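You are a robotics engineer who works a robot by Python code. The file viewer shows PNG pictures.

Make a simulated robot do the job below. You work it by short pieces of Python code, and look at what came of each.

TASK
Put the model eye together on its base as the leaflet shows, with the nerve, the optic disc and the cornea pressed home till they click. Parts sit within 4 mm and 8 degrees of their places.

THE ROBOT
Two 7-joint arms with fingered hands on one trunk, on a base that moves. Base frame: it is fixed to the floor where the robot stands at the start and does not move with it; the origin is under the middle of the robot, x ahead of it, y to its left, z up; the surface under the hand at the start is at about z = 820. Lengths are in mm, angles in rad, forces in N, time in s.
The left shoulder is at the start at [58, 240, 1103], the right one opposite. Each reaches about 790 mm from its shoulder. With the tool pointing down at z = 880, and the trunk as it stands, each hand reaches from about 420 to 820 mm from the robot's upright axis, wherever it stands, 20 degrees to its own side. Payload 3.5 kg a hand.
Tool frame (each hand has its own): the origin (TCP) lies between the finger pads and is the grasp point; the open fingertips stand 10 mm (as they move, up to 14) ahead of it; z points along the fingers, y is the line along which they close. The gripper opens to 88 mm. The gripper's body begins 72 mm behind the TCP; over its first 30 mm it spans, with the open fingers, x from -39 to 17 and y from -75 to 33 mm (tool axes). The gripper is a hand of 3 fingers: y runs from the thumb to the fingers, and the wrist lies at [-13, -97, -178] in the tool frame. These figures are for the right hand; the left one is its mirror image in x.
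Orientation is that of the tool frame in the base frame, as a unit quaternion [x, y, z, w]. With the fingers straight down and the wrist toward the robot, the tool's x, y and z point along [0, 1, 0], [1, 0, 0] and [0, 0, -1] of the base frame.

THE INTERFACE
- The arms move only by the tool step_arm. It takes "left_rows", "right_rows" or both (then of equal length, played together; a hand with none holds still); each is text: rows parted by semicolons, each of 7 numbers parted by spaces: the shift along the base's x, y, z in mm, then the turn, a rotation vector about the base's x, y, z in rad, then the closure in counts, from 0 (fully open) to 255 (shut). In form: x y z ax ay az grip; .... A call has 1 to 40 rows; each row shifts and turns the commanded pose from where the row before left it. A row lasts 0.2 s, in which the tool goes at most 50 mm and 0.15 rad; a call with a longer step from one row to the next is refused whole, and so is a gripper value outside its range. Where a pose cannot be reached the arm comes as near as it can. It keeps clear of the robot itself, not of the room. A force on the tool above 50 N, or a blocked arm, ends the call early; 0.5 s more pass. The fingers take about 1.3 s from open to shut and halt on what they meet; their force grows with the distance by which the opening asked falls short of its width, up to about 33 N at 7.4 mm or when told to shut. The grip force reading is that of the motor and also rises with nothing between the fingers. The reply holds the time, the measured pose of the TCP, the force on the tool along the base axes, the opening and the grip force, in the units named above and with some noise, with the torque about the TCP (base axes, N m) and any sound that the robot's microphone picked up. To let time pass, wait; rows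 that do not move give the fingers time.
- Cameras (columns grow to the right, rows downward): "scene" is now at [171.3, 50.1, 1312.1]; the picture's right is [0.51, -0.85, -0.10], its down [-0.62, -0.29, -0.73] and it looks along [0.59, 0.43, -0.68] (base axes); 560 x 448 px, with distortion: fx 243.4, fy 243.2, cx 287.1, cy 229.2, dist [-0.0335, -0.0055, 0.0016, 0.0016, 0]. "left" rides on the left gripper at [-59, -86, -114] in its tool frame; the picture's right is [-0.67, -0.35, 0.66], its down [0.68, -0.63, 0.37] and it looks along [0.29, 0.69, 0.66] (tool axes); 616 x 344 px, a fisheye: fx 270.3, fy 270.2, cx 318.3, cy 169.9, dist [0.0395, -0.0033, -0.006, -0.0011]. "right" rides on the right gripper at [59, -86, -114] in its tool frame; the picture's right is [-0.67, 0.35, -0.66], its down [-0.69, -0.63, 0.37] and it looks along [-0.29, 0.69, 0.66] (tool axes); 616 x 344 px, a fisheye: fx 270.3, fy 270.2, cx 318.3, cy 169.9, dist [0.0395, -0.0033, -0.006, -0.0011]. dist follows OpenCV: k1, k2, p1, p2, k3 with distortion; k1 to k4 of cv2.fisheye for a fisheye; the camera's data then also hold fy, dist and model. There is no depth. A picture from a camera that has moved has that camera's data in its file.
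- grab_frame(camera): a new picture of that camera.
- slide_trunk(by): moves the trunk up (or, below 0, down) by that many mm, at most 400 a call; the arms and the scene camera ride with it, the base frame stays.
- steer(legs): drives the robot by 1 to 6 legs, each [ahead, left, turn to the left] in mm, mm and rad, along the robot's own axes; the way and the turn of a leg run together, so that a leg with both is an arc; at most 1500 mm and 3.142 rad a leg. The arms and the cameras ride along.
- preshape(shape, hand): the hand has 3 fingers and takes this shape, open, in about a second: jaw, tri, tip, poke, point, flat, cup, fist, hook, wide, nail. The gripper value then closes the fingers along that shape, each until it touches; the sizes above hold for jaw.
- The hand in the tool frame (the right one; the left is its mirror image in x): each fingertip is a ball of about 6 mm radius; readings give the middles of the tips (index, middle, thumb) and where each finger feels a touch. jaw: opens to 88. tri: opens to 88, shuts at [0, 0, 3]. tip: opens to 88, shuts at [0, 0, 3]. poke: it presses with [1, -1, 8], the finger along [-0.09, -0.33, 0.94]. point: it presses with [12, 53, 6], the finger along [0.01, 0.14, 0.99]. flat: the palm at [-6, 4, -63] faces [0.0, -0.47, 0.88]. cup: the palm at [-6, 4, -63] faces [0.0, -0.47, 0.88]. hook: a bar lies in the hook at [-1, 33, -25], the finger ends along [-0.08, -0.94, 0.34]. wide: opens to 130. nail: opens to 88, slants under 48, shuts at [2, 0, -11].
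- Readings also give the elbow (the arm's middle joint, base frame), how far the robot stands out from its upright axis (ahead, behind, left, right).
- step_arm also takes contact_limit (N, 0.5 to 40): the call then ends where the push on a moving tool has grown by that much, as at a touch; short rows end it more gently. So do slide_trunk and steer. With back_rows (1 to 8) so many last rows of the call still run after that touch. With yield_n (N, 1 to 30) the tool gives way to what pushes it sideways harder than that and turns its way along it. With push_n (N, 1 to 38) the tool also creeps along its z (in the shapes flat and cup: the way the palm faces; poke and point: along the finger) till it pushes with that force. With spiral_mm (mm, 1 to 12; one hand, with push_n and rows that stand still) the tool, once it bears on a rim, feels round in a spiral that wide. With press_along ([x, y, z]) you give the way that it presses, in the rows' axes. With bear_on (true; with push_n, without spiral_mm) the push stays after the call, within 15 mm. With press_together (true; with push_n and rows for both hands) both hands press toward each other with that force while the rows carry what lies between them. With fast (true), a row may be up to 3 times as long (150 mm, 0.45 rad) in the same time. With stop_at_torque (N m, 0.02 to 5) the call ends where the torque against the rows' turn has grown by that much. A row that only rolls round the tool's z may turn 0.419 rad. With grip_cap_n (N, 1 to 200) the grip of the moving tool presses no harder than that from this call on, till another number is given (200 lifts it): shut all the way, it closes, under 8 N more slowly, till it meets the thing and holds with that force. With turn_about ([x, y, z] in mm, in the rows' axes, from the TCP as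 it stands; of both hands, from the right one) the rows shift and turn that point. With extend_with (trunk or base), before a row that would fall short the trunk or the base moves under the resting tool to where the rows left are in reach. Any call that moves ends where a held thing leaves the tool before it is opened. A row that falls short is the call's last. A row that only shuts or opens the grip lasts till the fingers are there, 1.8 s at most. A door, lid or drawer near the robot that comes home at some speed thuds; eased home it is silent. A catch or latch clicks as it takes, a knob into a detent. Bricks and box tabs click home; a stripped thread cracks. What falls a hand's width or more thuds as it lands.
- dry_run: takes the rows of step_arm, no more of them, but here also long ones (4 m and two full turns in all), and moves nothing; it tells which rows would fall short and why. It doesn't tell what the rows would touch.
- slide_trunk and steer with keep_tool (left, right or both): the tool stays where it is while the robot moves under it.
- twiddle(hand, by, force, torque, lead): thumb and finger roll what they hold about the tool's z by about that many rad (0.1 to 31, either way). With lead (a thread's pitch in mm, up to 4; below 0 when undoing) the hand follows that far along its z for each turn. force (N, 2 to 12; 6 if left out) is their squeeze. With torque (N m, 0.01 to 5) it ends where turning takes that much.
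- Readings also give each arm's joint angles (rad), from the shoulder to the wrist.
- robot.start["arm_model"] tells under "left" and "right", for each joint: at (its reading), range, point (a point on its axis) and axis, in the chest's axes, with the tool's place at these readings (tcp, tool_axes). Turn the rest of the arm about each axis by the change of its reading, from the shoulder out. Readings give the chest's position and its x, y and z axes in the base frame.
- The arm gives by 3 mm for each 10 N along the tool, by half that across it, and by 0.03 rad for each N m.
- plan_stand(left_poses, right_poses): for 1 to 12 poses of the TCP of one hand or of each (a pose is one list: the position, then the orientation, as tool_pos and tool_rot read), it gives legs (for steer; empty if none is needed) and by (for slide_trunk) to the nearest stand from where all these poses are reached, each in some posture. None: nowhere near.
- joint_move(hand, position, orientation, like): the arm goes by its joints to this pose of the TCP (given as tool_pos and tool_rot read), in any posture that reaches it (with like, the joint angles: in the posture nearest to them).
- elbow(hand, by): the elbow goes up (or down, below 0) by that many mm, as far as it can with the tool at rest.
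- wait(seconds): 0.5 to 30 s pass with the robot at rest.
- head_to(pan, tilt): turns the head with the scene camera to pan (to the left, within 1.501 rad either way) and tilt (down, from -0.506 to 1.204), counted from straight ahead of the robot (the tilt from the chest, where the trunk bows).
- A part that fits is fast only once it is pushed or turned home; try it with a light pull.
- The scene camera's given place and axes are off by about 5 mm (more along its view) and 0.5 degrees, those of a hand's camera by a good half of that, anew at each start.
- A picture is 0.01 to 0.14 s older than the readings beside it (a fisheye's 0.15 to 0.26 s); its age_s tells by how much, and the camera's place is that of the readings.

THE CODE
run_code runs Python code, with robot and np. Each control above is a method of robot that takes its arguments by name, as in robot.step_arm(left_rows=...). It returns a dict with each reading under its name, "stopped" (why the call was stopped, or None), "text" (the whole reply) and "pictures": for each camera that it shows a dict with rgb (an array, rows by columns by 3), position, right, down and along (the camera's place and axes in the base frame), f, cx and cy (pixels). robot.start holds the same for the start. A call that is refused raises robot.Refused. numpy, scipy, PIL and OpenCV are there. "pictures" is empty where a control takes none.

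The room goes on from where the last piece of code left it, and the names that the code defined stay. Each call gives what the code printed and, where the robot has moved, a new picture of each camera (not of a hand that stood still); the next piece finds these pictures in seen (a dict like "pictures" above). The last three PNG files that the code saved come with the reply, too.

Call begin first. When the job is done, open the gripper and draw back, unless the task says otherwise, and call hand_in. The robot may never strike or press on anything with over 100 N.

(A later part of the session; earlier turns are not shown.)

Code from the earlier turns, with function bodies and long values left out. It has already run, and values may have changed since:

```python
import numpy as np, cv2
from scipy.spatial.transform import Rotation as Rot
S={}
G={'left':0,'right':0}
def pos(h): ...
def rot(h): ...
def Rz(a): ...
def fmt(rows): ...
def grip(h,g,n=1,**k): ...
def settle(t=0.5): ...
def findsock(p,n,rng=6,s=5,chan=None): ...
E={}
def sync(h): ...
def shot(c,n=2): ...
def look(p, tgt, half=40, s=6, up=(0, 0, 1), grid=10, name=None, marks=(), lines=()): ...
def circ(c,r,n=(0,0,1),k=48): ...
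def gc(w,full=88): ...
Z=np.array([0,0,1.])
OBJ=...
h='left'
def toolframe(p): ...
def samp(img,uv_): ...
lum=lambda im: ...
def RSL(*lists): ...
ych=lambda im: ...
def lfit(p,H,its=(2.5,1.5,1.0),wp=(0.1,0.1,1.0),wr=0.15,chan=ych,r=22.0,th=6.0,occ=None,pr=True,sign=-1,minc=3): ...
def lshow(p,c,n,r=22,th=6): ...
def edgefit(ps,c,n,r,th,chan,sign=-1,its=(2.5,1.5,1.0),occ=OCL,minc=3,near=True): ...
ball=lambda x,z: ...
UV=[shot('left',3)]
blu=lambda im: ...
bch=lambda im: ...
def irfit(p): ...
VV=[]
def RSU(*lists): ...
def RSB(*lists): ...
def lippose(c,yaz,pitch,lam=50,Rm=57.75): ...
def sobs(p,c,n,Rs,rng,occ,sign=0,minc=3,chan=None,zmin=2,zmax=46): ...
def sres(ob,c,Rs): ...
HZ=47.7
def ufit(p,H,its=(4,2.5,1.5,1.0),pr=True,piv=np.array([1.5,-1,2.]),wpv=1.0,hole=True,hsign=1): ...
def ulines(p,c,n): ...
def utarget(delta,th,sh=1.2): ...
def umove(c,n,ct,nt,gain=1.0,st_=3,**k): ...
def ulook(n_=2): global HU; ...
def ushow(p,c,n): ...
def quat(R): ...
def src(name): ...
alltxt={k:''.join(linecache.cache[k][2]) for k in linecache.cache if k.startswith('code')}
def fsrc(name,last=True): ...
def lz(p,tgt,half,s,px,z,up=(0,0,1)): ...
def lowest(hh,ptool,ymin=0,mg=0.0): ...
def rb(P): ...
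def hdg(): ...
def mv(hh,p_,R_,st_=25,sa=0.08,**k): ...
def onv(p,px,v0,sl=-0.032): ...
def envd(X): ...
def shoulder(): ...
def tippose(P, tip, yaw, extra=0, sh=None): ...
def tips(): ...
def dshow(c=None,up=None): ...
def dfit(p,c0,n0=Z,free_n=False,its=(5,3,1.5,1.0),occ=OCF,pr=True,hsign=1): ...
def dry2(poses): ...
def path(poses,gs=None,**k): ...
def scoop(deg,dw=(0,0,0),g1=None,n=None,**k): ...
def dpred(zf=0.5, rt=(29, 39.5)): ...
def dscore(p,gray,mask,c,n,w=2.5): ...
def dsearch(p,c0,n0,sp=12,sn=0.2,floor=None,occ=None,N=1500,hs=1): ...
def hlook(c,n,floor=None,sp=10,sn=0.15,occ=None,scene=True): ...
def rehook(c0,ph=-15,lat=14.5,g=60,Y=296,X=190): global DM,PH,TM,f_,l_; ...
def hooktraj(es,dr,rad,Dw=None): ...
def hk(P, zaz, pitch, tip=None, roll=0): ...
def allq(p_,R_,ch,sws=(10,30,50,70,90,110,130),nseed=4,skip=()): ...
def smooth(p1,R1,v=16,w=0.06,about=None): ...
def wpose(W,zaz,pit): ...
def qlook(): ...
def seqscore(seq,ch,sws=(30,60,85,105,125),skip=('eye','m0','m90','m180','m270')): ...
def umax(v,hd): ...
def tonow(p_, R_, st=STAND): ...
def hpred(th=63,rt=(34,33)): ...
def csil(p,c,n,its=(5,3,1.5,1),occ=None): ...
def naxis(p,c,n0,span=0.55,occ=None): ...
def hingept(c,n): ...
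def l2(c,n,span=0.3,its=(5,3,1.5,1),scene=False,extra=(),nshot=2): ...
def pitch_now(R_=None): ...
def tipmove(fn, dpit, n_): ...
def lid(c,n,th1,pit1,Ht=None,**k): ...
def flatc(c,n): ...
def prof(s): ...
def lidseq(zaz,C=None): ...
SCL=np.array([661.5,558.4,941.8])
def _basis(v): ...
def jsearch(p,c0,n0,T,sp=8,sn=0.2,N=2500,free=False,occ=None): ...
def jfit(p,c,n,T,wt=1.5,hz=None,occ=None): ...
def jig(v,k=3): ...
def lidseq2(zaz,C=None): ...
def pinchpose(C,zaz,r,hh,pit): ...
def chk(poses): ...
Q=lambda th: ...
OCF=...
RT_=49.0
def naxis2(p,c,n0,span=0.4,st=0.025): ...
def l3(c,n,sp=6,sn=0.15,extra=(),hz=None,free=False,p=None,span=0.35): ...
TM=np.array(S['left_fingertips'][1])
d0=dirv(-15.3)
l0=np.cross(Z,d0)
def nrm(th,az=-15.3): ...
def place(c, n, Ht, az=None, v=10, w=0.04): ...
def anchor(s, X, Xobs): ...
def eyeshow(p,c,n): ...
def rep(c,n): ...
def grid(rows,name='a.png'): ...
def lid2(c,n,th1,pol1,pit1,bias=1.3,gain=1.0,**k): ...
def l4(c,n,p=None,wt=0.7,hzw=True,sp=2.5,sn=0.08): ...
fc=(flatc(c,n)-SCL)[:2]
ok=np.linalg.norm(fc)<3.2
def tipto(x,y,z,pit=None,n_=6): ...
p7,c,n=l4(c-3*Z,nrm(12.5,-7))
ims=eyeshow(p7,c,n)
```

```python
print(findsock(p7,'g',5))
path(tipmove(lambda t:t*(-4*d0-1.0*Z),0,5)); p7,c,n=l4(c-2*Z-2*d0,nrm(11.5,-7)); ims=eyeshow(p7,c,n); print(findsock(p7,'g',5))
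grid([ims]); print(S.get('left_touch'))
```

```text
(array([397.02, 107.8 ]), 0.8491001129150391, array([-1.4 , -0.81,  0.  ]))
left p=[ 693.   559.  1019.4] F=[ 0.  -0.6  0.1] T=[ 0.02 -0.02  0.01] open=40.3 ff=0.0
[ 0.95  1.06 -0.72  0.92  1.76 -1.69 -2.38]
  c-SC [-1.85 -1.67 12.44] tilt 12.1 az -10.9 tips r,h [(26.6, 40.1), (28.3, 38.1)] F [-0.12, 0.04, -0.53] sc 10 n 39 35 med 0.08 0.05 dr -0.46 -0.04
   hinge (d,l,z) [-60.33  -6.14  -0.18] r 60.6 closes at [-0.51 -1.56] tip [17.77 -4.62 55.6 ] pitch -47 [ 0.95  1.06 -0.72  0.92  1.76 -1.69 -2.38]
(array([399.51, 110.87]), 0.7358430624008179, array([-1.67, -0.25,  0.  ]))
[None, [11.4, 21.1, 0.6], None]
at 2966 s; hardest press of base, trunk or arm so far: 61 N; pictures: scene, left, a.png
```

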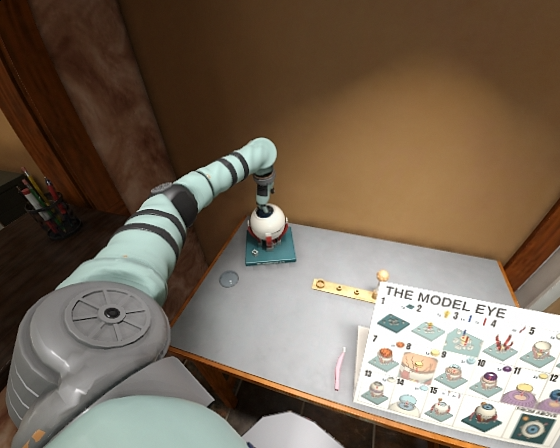

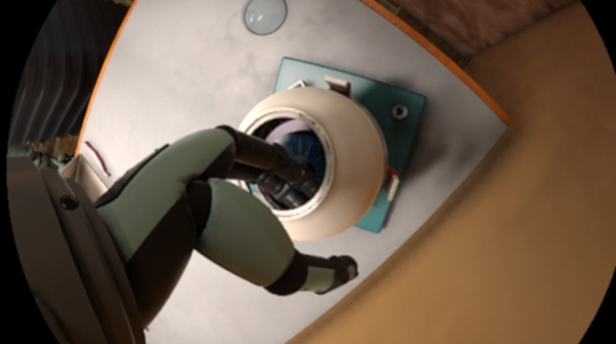

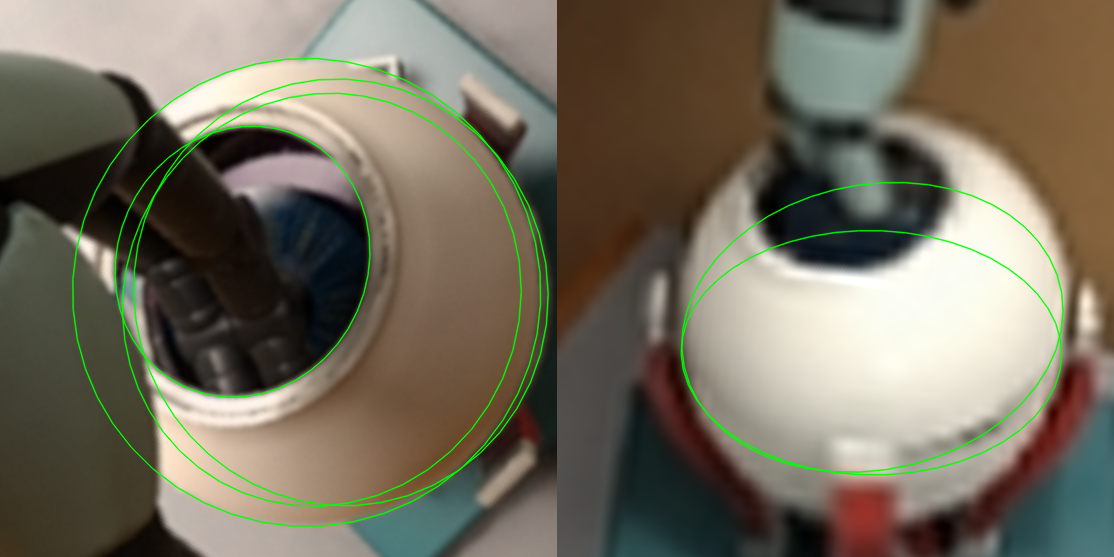

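```python
import inspect,time
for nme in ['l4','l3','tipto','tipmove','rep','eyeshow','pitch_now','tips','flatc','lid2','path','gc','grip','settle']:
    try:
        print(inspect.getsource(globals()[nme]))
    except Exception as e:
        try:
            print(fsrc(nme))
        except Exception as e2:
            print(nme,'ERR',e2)
```

```text
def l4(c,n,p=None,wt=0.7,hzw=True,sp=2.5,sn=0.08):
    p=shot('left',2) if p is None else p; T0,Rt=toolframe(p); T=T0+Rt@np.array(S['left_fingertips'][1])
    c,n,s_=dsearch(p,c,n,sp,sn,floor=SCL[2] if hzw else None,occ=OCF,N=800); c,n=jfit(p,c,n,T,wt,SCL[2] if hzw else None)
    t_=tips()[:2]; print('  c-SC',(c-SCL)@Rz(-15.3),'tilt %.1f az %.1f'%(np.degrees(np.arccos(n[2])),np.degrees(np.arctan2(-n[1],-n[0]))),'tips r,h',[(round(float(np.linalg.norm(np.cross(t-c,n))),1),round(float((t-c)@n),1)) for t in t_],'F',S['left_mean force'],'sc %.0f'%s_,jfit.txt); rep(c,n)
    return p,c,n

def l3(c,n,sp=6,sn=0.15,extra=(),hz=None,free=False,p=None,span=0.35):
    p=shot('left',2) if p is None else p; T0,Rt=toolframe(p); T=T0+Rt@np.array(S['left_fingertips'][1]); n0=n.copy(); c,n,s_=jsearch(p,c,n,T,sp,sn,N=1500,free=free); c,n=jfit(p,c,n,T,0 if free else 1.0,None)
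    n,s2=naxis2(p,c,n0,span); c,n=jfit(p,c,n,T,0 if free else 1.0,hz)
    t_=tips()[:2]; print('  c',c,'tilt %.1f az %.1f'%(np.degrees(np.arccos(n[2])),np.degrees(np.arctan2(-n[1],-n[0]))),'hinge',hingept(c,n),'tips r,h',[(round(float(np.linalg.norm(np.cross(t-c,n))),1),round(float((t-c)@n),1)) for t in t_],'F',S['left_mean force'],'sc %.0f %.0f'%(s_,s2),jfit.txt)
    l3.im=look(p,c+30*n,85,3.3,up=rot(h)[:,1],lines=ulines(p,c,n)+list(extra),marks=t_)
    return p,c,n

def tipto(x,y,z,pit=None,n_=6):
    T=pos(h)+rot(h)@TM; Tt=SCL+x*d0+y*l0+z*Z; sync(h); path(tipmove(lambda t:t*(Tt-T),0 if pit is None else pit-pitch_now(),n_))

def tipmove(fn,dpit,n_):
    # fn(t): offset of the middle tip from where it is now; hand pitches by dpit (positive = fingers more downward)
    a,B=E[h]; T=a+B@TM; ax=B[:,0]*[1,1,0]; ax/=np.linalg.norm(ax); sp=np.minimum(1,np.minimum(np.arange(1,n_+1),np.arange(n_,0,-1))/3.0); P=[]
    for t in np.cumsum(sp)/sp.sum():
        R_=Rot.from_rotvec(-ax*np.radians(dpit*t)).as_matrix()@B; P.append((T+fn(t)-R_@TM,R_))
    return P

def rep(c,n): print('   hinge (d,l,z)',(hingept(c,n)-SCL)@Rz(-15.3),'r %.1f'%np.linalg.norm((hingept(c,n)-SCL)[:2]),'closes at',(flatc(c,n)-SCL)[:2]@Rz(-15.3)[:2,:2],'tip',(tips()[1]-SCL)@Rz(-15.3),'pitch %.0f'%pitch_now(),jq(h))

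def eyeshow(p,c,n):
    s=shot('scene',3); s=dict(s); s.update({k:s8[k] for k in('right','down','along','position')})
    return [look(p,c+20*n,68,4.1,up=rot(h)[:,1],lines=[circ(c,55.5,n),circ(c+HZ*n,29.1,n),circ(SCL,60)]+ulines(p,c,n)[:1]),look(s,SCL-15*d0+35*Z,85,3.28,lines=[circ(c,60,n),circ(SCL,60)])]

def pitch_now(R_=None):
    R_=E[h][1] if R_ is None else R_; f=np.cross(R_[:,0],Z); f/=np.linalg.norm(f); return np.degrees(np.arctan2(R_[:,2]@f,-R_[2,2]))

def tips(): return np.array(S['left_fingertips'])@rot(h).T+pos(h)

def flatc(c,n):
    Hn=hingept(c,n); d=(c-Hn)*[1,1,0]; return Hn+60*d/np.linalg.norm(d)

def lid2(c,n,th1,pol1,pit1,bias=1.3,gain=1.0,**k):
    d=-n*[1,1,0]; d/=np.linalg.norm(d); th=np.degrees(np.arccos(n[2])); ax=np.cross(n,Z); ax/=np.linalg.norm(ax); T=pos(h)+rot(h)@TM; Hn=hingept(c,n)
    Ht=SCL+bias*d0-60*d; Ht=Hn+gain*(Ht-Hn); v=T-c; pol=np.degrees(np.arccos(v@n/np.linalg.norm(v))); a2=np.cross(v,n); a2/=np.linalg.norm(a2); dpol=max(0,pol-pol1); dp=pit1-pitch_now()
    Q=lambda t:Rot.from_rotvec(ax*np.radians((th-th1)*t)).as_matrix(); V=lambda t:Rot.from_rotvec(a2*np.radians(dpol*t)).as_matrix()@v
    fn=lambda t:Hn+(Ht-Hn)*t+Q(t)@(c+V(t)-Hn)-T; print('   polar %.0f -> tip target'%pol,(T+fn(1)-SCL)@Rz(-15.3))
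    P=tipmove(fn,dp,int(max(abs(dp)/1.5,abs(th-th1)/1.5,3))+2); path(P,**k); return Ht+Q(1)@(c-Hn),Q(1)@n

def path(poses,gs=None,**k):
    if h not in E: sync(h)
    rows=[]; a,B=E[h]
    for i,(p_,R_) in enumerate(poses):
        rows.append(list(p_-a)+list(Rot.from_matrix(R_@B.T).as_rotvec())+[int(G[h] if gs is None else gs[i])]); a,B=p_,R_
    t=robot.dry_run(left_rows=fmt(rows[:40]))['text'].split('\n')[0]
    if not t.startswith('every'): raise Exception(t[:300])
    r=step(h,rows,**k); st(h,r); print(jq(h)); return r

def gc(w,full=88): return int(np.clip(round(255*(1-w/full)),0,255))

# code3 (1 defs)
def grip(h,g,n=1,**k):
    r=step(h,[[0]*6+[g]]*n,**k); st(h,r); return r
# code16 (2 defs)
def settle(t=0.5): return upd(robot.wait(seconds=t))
at 2966 s; hardest press of base, trunk or arm so far: 61 N; pictures: none, as the robot has not moved
```

```python
settle()
p7,c,n=l4(c,n); grid([eyeshow(p7,c,n)])
from PIL import Image
Image.fromarray(p7['rgb']).resize((1232,688),Image.LANCZOS).save('full.png')
print(S['left_opening'] if 'left_opening' in S else [k for k in S], S['left_fingertips'], G[h], TM)
print((tips()-SCL)@Rz(-15.3))
```

```text
c-SC [-2.03 -1.64 12.63] tilt 12.3 az -10.9 tips r,h [(26.8, 39.8), (29.4, 37.4)] F [-0.08, 0.08, -0.49] sc 10 n 40 37 med 0.09 0.09 dr -0.50 -0.07
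   hinge (d,l,z) [-60.48  -6.17  -0.11] r 60.8 closes at [-0.66 -1.53] tip [18.79 -4.08 55.36] pitch -47 [ 0.95  1.06 -0.72  0.92  1.76 -1.69 -2.38]
40.4 [[-5.2, 26.1, 2.3], [9.6, 26.4, 3.4], [0.4, -27.3, 1.5]] 139 [ 9.  26.4  2.3]
[[13.26  8.74 56.89]
 [18.42 -5.14 55.91]
 [49.17 14.53 96.39]]
at 2968 s; hardest press of base, trunk or arm so far: 61 N; pictures: scene, a.png, full.png
```

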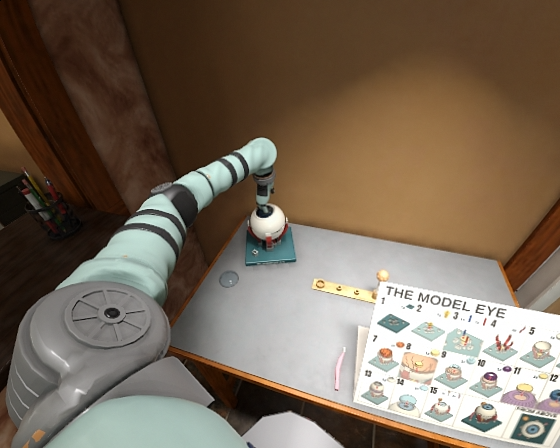

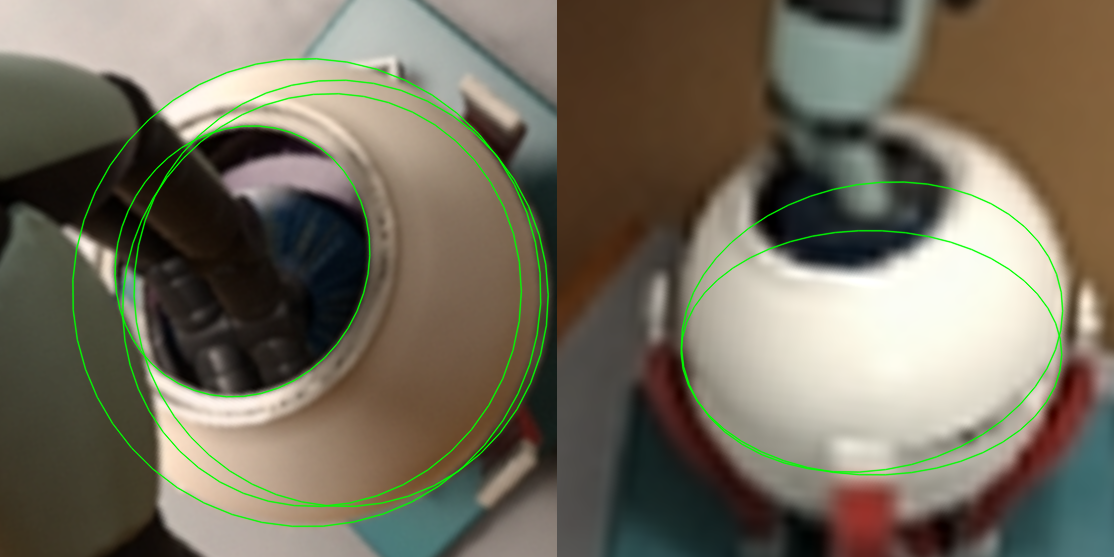

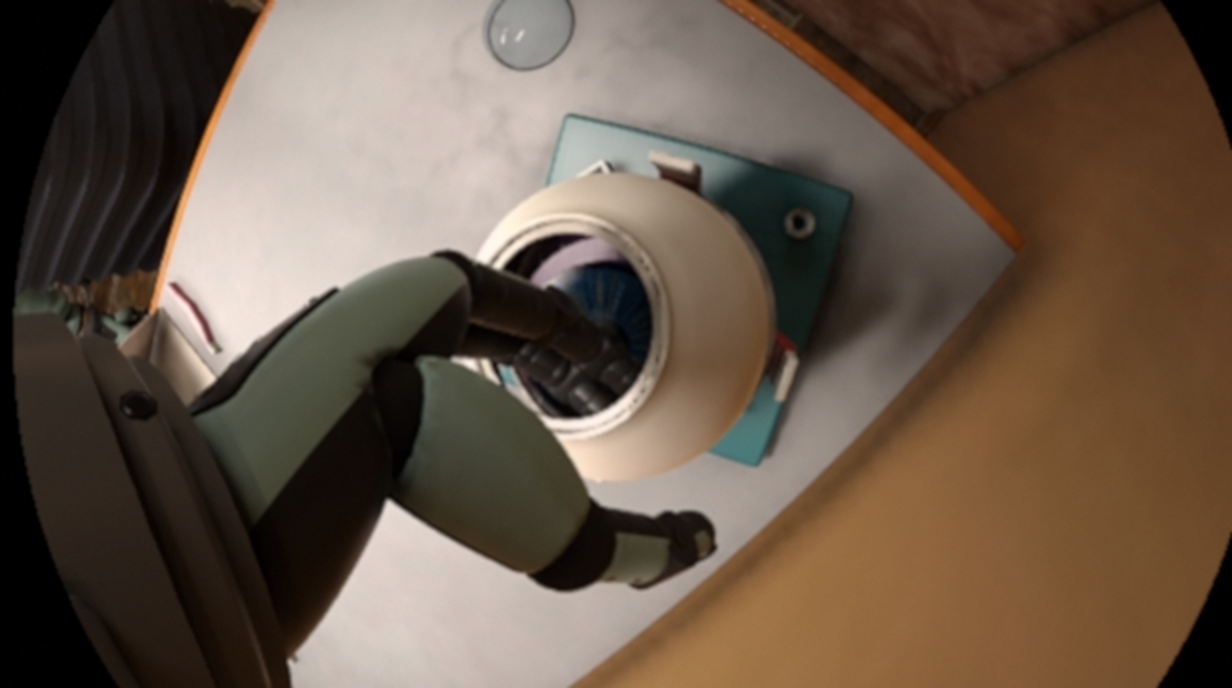

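```python
sync(h)
for dp in (5,8,12,16,20):
    P=tipmove(lambda t:t*(1.5*l0),dp,8)
    rows=[]; a,B=E[h]
    for p_,R_ in P:
        rows.append(list(p_-a)+list(Rot.from_matrix(R_@B.T).as_rotvec())+[int(G[h])]); a,B=p_,R_
    print(dp,robot.dry_run(left_rows=fmt(rows))['text'][:200].replace('\n',' | '))
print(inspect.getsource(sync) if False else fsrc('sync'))
```

```text
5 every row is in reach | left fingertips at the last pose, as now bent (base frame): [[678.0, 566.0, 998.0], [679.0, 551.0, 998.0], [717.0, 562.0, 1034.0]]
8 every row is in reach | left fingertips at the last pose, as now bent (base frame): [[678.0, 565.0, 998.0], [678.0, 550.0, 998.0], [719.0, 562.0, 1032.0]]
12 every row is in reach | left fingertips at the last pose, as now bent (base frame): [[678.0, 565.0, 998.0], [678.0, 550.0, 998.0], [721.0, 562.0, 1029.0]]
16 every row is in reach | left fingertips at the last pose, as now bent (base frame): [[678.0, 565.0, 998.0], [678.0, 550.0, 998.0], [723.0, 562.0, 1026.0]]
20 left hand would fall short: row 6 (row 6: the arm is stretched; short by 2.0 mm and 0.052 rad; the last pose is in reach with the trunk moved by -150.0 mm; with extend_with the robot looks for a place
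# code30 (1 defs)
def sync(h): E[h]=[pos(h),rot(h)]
at 2968 s; hardest press of base, trunk or arm so far: 61 N; pictures: scene
```

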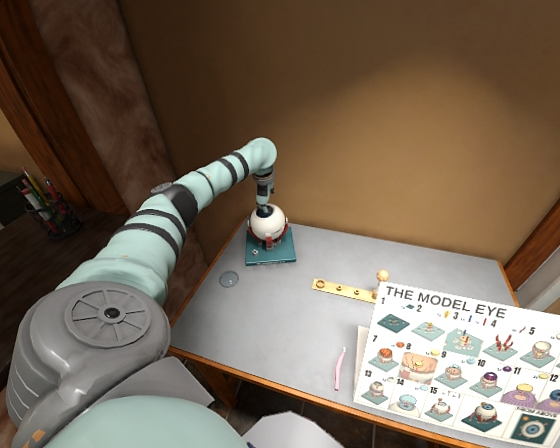

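```python
sync(h); path(tipmove(lambda t:t*(1.8*l0+0.3*d0),8,8)); settle()
p7,c,n=l4(c,n); grid([eyeshow(p7,c,n)])
```

```text
left p=[ 698.8  561.9 1016.7] F=[ 0.4 -0.5  0.4] T=[-0.02  0.04  0.01] open=40.3 ff=0.1
[ 1.12  0.92 -0.74  0.55  1.8  -1.84 -2.51]
  c-SC [ 0.41  0.75 11.47] tilt 11.0 az -43.8 tips r,h [(23.9, 43.0), (28.3, 39.8)] F [-0.24, 0.1, -0.23] sc 9 n 42 30 med 0.15 0.26 dr -0.24 0.17
   hinge (d,l,z) [-51.37  28.83   0.05] r 58.9 closes at [1.37 0.23] tip [20.87 -1.76 55.69] pitch -39 [ 1.12  0.92 -0.74  0.55  1.8  -1.84 -2.5 ]
at 2971 s; hardest press of base, trunk or arm so far: 61 N; pictures: scene, left, a.png
```

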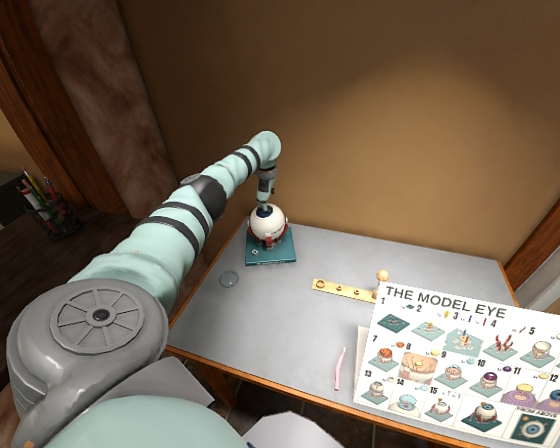

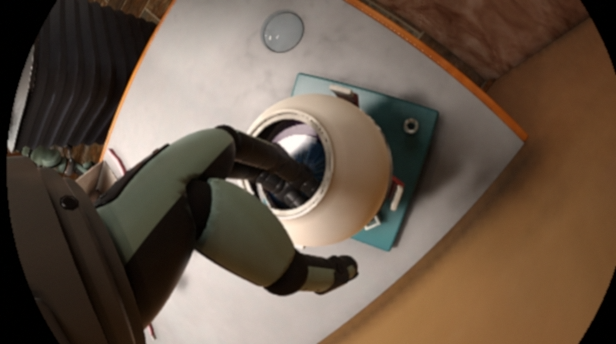

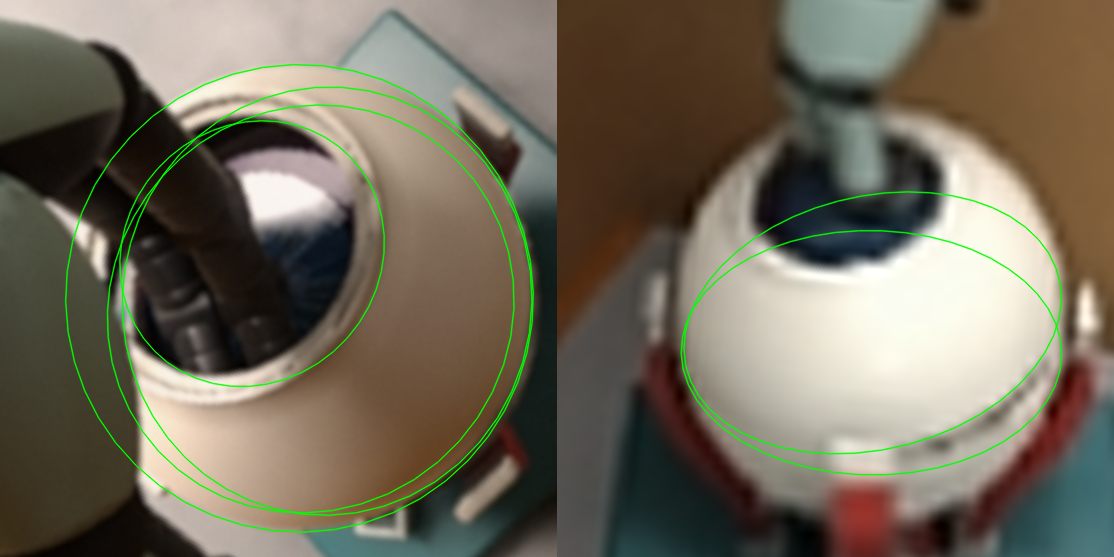

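```python
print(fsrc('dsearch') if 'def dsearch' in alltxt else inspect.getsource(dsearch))
ims=[]
for tl,az in((12,-11),(14,0),(15,10)):
    c_=SCL+Rz(-15.3)@np.array([-0.5,0,60*np.sin(np.radians(tl))]); _,c_,n_=l4(c_,nrm(tl,az),p=p7,sp=3,sn=0.06)
    ims.append(look(p7,c_+35*n_,50,3.7,up=rot(h)[:,1],lines=[circ(c_+HZ*n_,29.1,n_)]+ulines(p7,c_,n_)[:1]))
grid([ims])
```

```text
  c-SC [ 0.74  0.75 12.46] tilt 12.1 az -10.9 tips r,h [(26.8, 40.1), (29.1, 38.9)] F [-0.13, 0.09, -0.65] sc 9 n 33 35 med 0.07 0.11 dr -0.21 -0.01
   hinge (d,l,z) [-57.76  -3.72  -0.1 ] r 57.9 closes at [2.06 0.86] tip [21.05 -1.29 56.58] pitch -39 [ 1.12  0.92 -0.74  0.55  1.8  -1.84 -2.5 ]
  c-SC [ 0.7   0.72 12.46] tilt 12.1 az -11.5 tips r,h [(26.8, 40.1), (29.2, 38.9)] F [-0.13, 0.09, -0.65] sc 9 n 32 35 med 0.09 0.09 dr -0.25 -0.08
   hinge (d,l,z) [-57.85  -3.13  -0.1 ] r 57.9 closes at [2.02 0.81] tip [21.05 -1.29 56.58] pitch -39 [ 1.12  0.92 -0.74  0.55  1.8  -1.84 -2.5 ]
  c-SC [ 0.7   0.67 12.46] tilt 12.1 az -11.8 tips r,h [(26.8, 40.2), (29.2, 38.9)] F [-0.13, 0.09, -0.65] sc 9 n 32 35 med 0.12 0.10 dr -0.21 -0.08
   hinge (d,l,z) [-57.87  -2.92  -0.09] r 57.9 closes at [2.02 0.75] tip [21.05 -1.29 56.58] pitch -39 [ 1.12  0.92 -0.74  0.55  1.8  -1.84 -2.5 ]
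at 2971 s; hardest press of base, trunk or arm so far: 61 N; pictures: a.png
```

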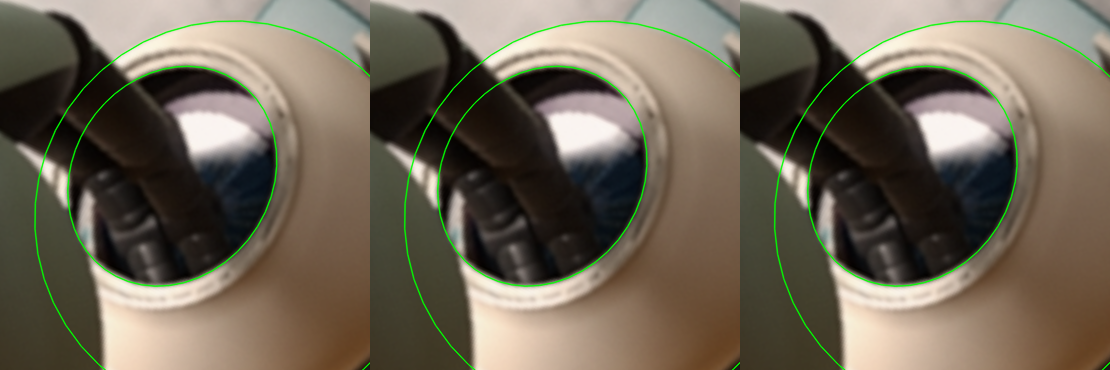

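```python
c,n=c_,n_
sync(h); path(tipmove(lambda t:t*(-3.0*d0-1.5*Z),0,5)); settle()
p7,c,n=l4(c-np.array([0,0,2]),nrm(10,-11),sp=3,sn=0.05); grid([eyeshow(p7,c,n)])
```

```text
left p=[ 693.4  562.5 1016.1] F=[0.6 0.4 0.1] T=[-0.03 -0.01  0.02] open=40.9 ff=0.0
[ 1.1   0.93 -0.74  0.59  1.81 -1.85 -2.48]
  c-SC [-3.73 -0.4  11.66] tilt 11.3 az -10.6 tips r,h [(25.9, 40.4), (27.8, 39.0)] F [-0.3, -0.02, -0.67] sc 9 n 34 35 med 0.09 0.07 dr -0.43 0.01
   hinge (d,l,z) [-62.37  -5.23  -0.12] r 62.6 closes at [-2.57 -0.31] tip [15.87 -1.66 55.29] pitch -39 [ 1.1   0.93 -0.74  0.59  1.81 -1.85 -2.48]
at 2974 s; hardest press of base, trunk or arm so far: 61 N; pictures: scene, a.png
```

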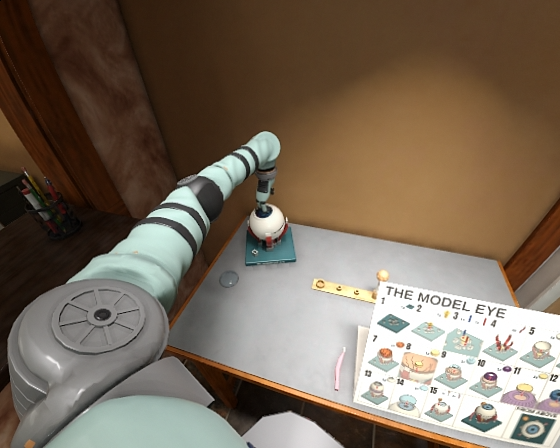

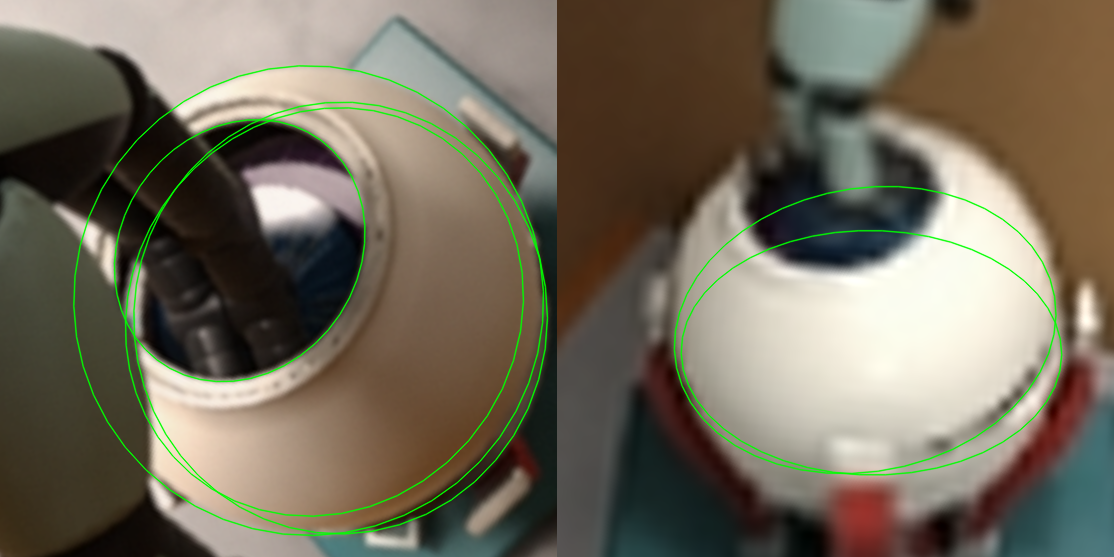

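```python
print(RT_)
sync(h); path(tipmove(lambda t:t*(4.5*d0+1.5*Z+0.5*l0),0,5)); settle()
p7,c,n=l4(SCL+Rz(-15.3)@np.array([0.5,0,12]),nrm(11.5,-11),sp=2.5,sn=0.04); grid([eyeshow(p7,c,n)])
```

```text
49.0
left p=[ 699.7  560.8 1017.7] F=[ 0.3 -0.2 -0.7] T=[-0.01 -0.01  0.01] open=40.1 ff=0.2
[ 1.13  0.9  -0.74  0.52  1.79 -1.84 -2.52]
  c-SC [ 3.09 -0.05 13.94] tilt 13.5 az -10.5 tips r,h [(26.4, 39.2), (28.8, 38.4)] F [-0.07, -0.59, -0.66] sc 9 n 31 34 med 0.08 0.09 dr -0.06 0.03
   hinge (d,l,z) [-55.06  -4.88  -0.02] r 55.3 closes at [4.74 0.08] tip [22.18 -2.85 57.96] pitch -39 [ 1.13  0.91 -0.74  0.52  1.79 -1.84 -2.52]
at 2977 s; hardest press of base, trunk or arm so far: 61 N; pictures: scene, left, a.png
```

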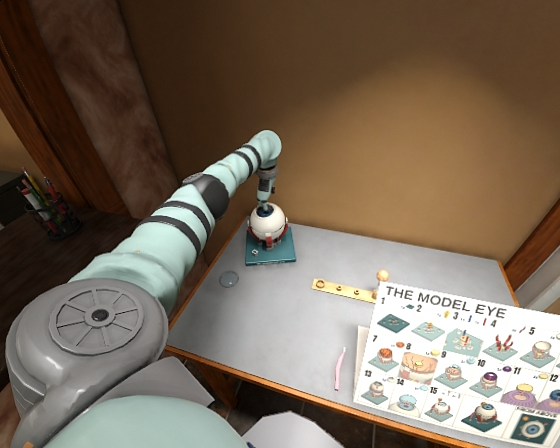

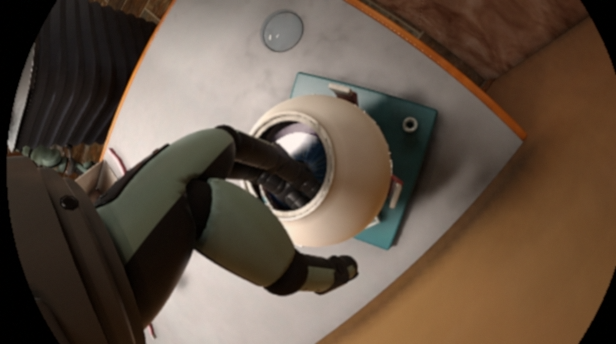

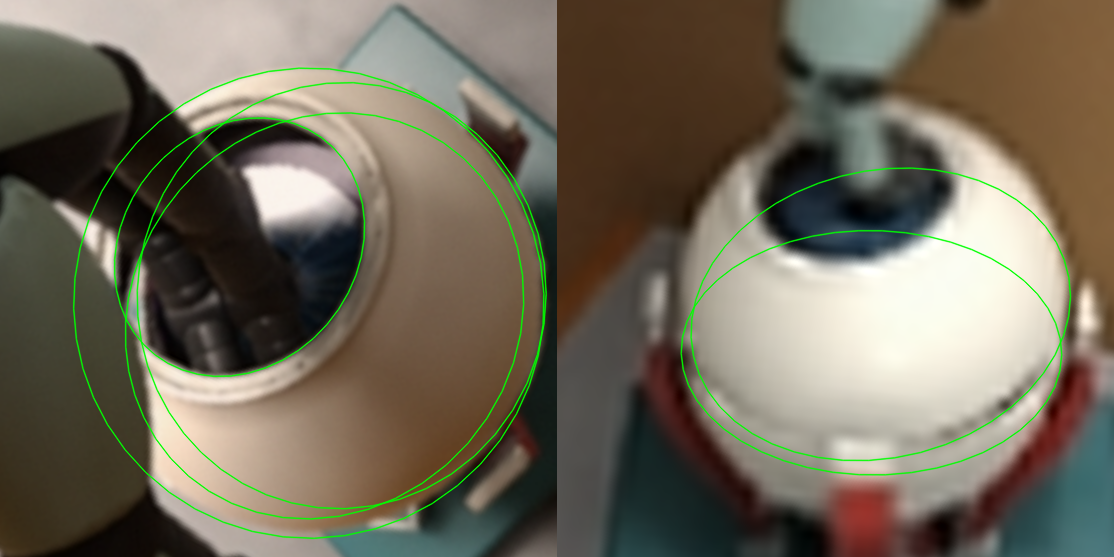

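```python
grip(h,gc(46.5)); settle()
print(S['left_fingertips'])
p7,c,n=l4(SCL+Rz(-15.3)@np.array([0.5,0,12]),nrm(11.5,-11),sp=2.5,sn=0.04); grid([eyeshow(p7,c,n)])
```

```text
left p=[ 699.6  560.8 1017.8] F=[-0.2 -0.1  0.2] T=[-0.01 -0.02  0.01] open=45.4 ff=0.0
[[-5.0, 29.3, 3.7], [9.8, 30.7, 2.8], [0.4, -28.6, 1.5]]
  c-SC [3.64 0.9  2.26] tilt 1.1 az -22.4 tips r,h [(15.9, 52.3), (16.0, 52.0)] F [0.33, 0.17, -0.12] sc 12 n 38 48 med 0.26 0.14 dr -0.16 -0.13
   hinge (d,l,z) [-55.9    8.28   1.06] r 56.5 closes at [3.65 0.9 ] tip [17.93 -3.56 54.56] pitch -39 [ 1.13  0.91 -0.74  0.52  1.79 -1.84 -2.52]
at 2979 s; hardest press of base, trunk or arm so far: 61 N; pictures: scene, left, a.png
```

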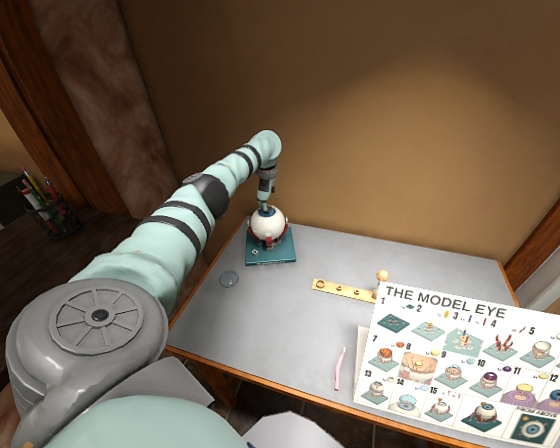

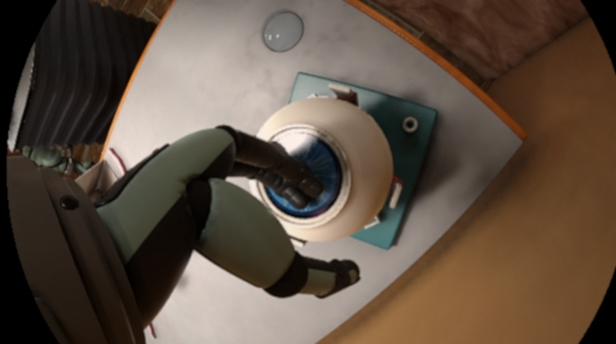

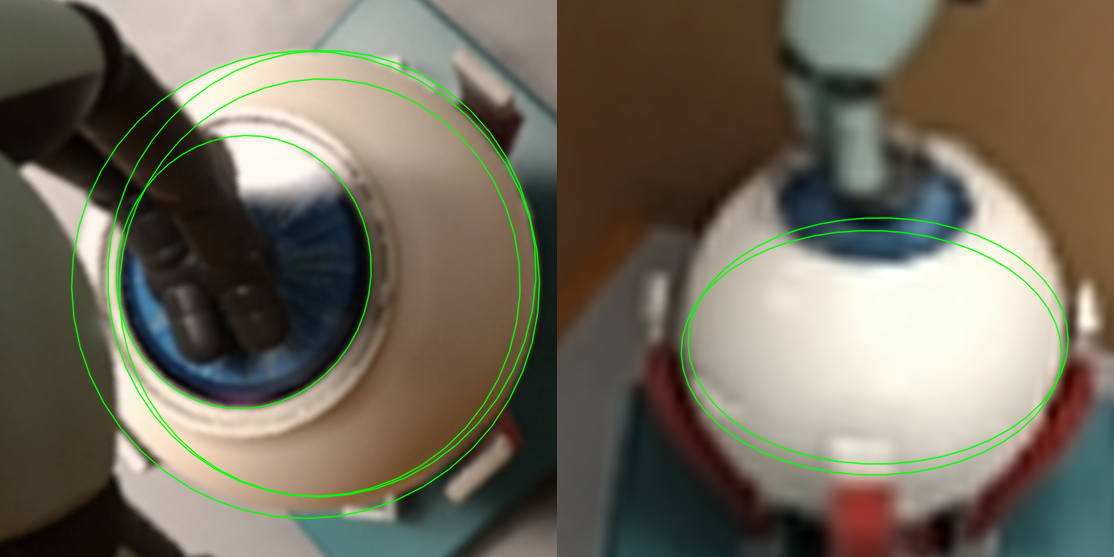

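```python
sync(h); path(tipmove(lambda t:t*(45*Z-10*d0),0,8),grip_cap_n=200); settle()
p8=shot('left',3)
c,n,s_=dsearch(p8,SCL+[1,0,0],Z,2.5,0.04,N=800); c,n=jfit(p8,c,n,c,0,None); print((c-SCL)@Rz(-15.3),np.degrees(np.arccos(n[2])),np.degrees(np.arctan2(-n[1],-n[0])),jfit.txt)
s=shot('scene',4)
grid([[look(p8,c+20*n,75,3.7,up=rot(h)[:,1],lines=[circ(c+HZ*n,29.1,n)]),look(s,SCL+15*Z,85,3.28)]])
print(fsrc('anchor')); print(fsrc('locate'))
```

```text
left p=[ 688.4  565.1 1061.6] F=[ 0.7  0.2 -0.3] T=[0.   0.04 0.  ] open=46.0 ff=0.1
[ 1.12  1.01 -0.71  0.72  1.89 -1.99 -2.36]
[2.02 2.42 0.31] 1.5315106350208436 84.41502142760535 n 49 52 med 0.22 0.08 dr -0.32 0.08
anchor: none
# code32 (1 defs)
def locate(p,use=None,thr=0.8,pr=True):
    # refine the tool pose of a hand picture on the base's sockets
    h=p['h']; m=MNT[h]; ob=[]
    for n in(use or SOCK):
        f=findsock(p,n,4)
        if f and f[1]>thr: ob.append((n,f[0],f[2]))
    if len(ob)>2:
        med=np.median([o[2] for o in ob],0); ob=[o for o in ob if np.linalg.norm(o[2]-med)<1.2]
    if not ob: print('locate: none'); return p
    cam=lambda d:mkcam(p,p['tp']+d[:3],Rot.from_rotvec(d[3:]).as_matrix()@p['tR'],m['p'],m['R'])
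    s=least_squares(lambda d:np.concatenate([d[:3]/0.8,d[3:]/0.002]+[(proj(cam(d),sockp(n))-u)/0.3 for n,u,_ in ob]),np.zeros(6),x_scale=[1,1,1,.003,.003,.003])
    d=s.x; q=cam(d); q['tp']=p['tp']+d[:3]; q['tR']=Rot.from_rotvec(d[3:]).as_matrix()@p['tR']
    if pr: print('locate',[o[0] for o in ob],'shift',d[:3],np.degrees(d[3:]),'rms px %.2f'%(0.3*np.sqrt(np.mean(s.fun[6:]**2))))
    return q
at 2982 s; hardest press of base, trunk or arm so far: 61 N; pictures: scene, left, a.png
```

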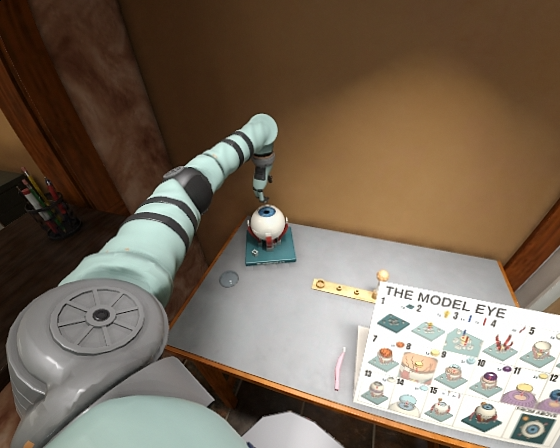

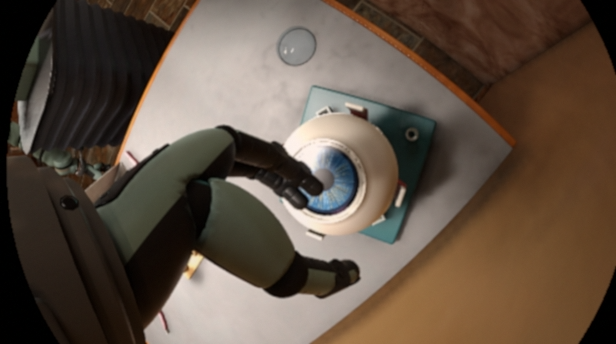

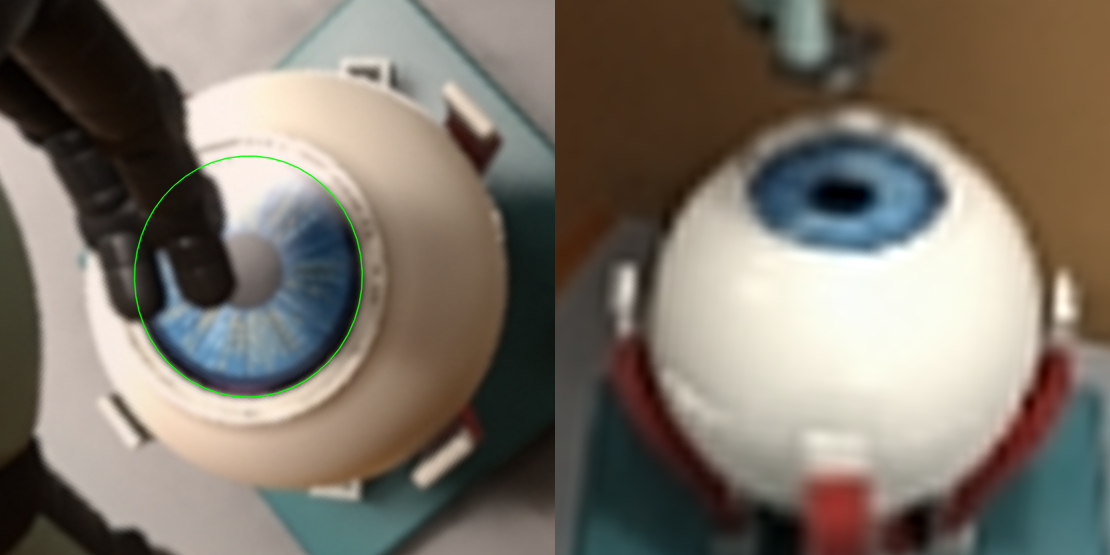

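```python
print(OBJ)
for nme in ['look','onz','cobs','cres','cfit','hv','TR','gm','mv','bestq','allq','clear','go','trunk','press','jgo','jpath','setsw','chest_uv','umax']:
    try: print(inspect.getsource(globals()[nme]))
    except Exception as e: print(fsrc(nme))
CO=np.array([470,620,TZ+5 if 'TZ' in globals() else 828.])
print(type(UV),len(UV),type(VV),len(VV))
grid([[look(p8,CO,60,3.0),look(p7,CO,60,3.0),look(s,CO,60,3.0)]])
```

```text
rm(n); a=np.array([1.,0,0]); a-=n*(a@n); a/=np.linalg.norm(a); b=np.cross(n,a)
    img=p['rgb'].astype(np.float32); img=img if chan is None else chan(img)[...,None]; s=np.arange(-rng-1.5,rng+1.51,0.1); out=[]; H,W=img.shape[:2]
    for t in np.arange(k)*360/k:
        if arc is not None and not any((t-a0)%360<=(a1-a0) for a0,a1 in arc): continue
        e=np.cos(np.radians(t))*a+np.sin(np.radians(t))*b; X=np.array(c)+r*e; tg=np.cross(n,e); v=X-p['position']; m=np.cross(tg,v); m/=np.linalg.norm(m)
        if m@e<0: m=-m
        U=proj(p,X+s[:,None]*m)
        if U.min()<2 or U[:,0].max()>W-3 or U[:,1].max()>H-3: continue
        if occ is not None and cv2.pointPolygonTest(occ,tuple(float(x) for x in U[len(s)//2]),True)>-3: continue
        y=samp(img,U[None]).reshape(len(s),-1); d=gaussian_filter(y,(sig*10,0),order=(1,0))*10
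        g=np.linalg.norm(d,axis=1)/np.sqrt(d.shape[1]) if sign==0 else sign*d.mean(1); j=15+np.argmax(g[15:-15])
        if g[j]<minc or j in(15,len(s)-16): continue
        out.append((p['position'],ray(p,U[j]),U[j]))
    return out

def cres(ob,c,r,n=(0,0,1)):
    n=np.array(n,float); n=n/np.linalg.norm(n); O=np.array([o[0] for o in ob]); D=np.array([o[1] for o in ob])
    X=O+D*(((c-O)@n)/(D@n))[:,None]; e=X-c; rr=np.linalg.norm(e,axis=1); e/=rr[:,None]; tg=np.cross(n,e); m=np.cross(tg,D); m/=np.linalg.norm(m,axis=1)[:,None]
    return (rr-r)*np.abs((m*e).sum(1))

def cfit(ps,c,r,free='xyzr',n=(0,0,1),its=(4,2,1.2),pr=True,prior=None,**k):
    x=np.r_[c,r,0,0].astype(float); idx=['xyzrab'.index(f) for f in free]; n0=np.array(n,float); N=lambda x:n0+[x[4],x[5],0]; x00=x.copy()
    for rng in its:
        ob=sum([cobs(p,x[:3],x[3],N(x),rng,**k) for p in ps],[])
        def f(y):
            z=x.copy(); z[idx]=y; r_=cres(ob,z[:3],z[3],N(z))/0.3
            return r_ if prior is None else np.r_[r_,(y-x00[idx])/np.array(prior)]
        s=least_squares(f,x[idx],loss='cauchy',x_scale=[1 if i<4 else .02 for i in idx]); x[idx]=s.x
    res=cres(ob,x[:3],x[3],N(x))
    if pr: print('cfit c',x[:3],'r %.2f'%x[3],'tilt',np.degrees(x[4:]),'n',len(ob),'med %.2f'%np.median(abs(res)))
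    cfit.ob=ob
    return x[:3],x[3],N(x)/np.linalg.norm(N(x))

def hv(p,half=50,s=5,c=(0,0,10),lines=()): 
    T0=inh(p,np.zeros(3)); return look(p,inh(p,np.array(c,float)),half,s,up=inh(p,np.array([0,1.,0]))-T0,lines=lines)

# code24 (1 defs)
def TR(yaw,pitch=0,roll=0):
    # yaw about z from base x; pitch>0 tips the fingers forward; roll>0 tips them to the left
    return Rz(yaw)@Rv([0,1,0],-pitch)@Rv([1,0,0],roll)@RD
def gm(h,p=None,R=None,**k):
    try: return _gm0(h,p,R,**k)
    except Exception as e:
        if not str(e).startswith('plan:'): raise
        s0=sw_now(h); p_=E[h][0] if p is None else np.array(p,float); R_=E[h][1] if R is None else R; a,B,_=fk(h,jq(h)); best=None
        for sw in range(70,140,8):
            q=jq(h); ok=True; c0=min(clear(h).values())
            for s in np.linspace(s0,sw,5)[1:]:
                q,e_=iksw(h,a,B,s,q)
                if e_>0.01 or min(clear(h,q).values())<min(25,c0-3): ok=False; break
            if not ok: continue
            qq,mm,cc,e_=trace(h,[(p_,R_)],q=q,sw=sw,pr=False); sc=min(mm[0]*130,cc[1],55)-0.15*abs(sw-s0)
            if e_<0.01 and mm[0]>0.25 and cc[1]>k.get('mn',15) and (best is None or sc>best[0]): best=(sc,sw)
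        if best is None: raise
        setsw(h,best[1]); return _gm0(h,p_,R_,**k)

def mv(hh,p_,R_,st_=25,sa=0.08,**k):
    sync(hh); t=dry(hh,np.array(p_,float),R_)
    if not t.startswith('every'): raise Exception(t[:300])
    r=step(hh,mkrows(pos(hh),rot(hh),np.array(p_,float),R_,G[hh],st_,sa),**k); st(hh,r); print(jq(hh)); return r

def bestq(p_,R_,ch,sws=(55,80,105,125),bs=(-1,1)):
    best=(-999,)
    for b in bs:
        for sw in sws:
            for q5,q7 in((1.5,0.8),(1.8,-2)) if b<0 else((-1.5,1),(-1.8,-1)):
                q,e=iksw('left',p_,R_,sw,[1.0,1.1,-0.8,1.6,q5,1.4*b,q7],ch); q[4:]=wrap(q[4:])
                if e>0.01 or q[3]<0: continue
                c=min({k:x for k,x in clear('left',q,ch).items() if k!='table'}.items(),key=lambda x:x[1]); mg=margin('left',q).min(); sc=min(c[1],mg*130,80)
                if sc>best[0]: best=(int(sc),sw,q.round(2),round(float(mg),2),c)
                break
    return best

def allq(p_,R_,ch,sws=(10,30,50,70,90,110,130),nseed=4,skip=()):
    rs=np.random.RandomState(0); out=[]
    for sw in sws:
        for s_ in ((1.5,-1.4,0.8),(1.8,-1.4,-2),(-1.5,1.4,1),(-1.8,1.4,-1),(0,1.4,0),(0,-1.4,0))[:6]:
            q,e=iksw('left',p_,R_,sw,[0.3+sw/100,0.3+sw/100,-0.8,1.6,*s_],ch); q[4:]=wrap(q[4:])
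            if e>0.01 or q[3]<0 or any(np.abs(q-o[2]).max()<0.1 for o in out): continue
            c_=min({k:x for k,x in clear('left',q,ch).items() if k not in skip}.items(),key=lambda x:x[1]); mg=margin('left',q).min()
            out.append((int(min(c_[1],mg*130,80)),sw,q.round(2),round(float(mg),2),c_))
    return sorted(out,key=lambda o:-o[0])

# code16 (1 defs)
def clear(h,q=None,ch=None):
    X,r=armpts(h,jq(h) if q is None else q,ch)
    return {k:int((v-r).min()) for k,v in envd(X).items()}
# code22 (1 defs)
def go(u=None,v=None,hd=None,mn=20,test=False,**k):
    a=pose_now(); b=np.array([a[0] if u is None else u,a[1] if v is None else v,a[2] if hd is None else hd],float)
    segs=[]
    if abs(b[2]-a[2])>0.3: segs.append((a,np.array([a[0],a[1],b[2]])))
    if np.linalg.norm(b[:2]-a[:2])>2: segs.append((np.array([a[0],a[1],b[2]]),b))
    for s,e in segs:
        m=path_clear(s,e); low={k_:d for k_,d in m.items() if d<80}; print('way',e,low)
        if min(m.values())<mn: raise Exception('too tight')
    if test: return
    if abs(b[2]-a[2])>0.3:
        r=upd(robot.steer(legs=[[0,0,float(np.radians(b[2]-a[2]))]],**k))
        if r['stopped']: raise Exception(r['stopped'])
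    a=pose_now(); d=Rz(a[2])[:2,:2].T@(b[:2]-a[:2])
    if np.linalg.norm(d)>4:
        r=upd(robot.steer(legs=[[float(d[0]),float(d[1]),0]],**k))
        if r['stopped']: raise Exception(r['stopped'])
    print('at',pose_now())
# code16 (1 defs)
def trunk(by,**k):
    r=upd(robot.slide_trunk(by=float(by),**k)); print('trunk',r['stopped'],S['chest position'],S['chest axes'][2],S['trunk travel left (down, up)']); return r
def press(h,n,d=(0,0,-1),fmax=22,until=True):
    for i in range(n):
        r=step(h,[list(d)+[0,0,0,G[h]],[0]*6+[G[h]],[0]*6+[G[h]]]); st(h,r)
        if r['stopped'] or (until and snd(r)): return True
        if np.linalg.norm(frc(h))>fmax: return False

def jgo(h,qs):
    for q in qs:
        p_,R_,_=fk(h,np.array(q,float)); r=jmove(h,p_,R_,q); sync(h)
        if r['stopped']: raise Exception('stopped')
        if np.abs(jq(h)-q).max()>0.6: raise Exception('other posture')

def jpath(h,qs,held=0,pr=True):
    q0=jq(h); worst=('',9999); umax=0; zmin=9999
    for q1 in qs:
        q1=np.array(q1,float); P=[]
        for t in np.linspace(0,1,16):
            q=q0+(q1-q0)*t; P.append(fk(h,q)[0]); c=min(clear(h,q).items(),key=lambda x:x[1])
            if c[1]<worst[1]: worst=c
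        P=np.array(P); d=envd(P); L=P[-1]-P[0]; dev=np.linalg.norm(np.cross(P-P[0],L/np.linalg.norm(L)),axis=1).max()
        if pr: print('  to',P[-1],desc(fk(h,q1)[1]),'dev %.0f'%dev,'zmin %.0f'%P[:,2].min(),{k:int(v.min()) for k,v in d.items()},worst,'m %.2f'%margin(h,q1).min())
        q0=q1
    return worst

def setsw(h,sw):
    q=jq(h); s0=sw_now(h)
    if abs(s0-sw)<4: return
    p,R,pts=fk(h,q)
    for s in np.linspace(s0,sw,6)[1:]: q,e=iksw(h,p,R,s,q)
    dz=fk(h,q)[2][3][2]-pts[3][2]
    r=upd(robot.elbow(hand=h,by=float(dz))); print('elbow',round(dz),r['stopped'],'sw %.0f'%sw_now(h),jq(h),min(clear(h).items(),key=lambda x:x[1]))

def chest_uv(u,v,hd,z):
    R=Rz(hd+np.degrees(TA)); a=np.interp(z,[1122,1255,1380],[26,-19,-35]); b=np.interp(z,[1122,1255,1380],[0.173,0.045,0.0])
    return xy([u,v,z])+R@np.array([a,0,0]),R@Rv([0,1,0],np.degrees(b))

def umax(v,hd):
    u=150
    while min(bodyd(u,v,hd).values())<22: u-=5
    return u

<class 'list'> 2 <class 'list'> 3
at 2982 s; hardest press of base, trunk or arm so far: 61 N; pictures: a.png
```

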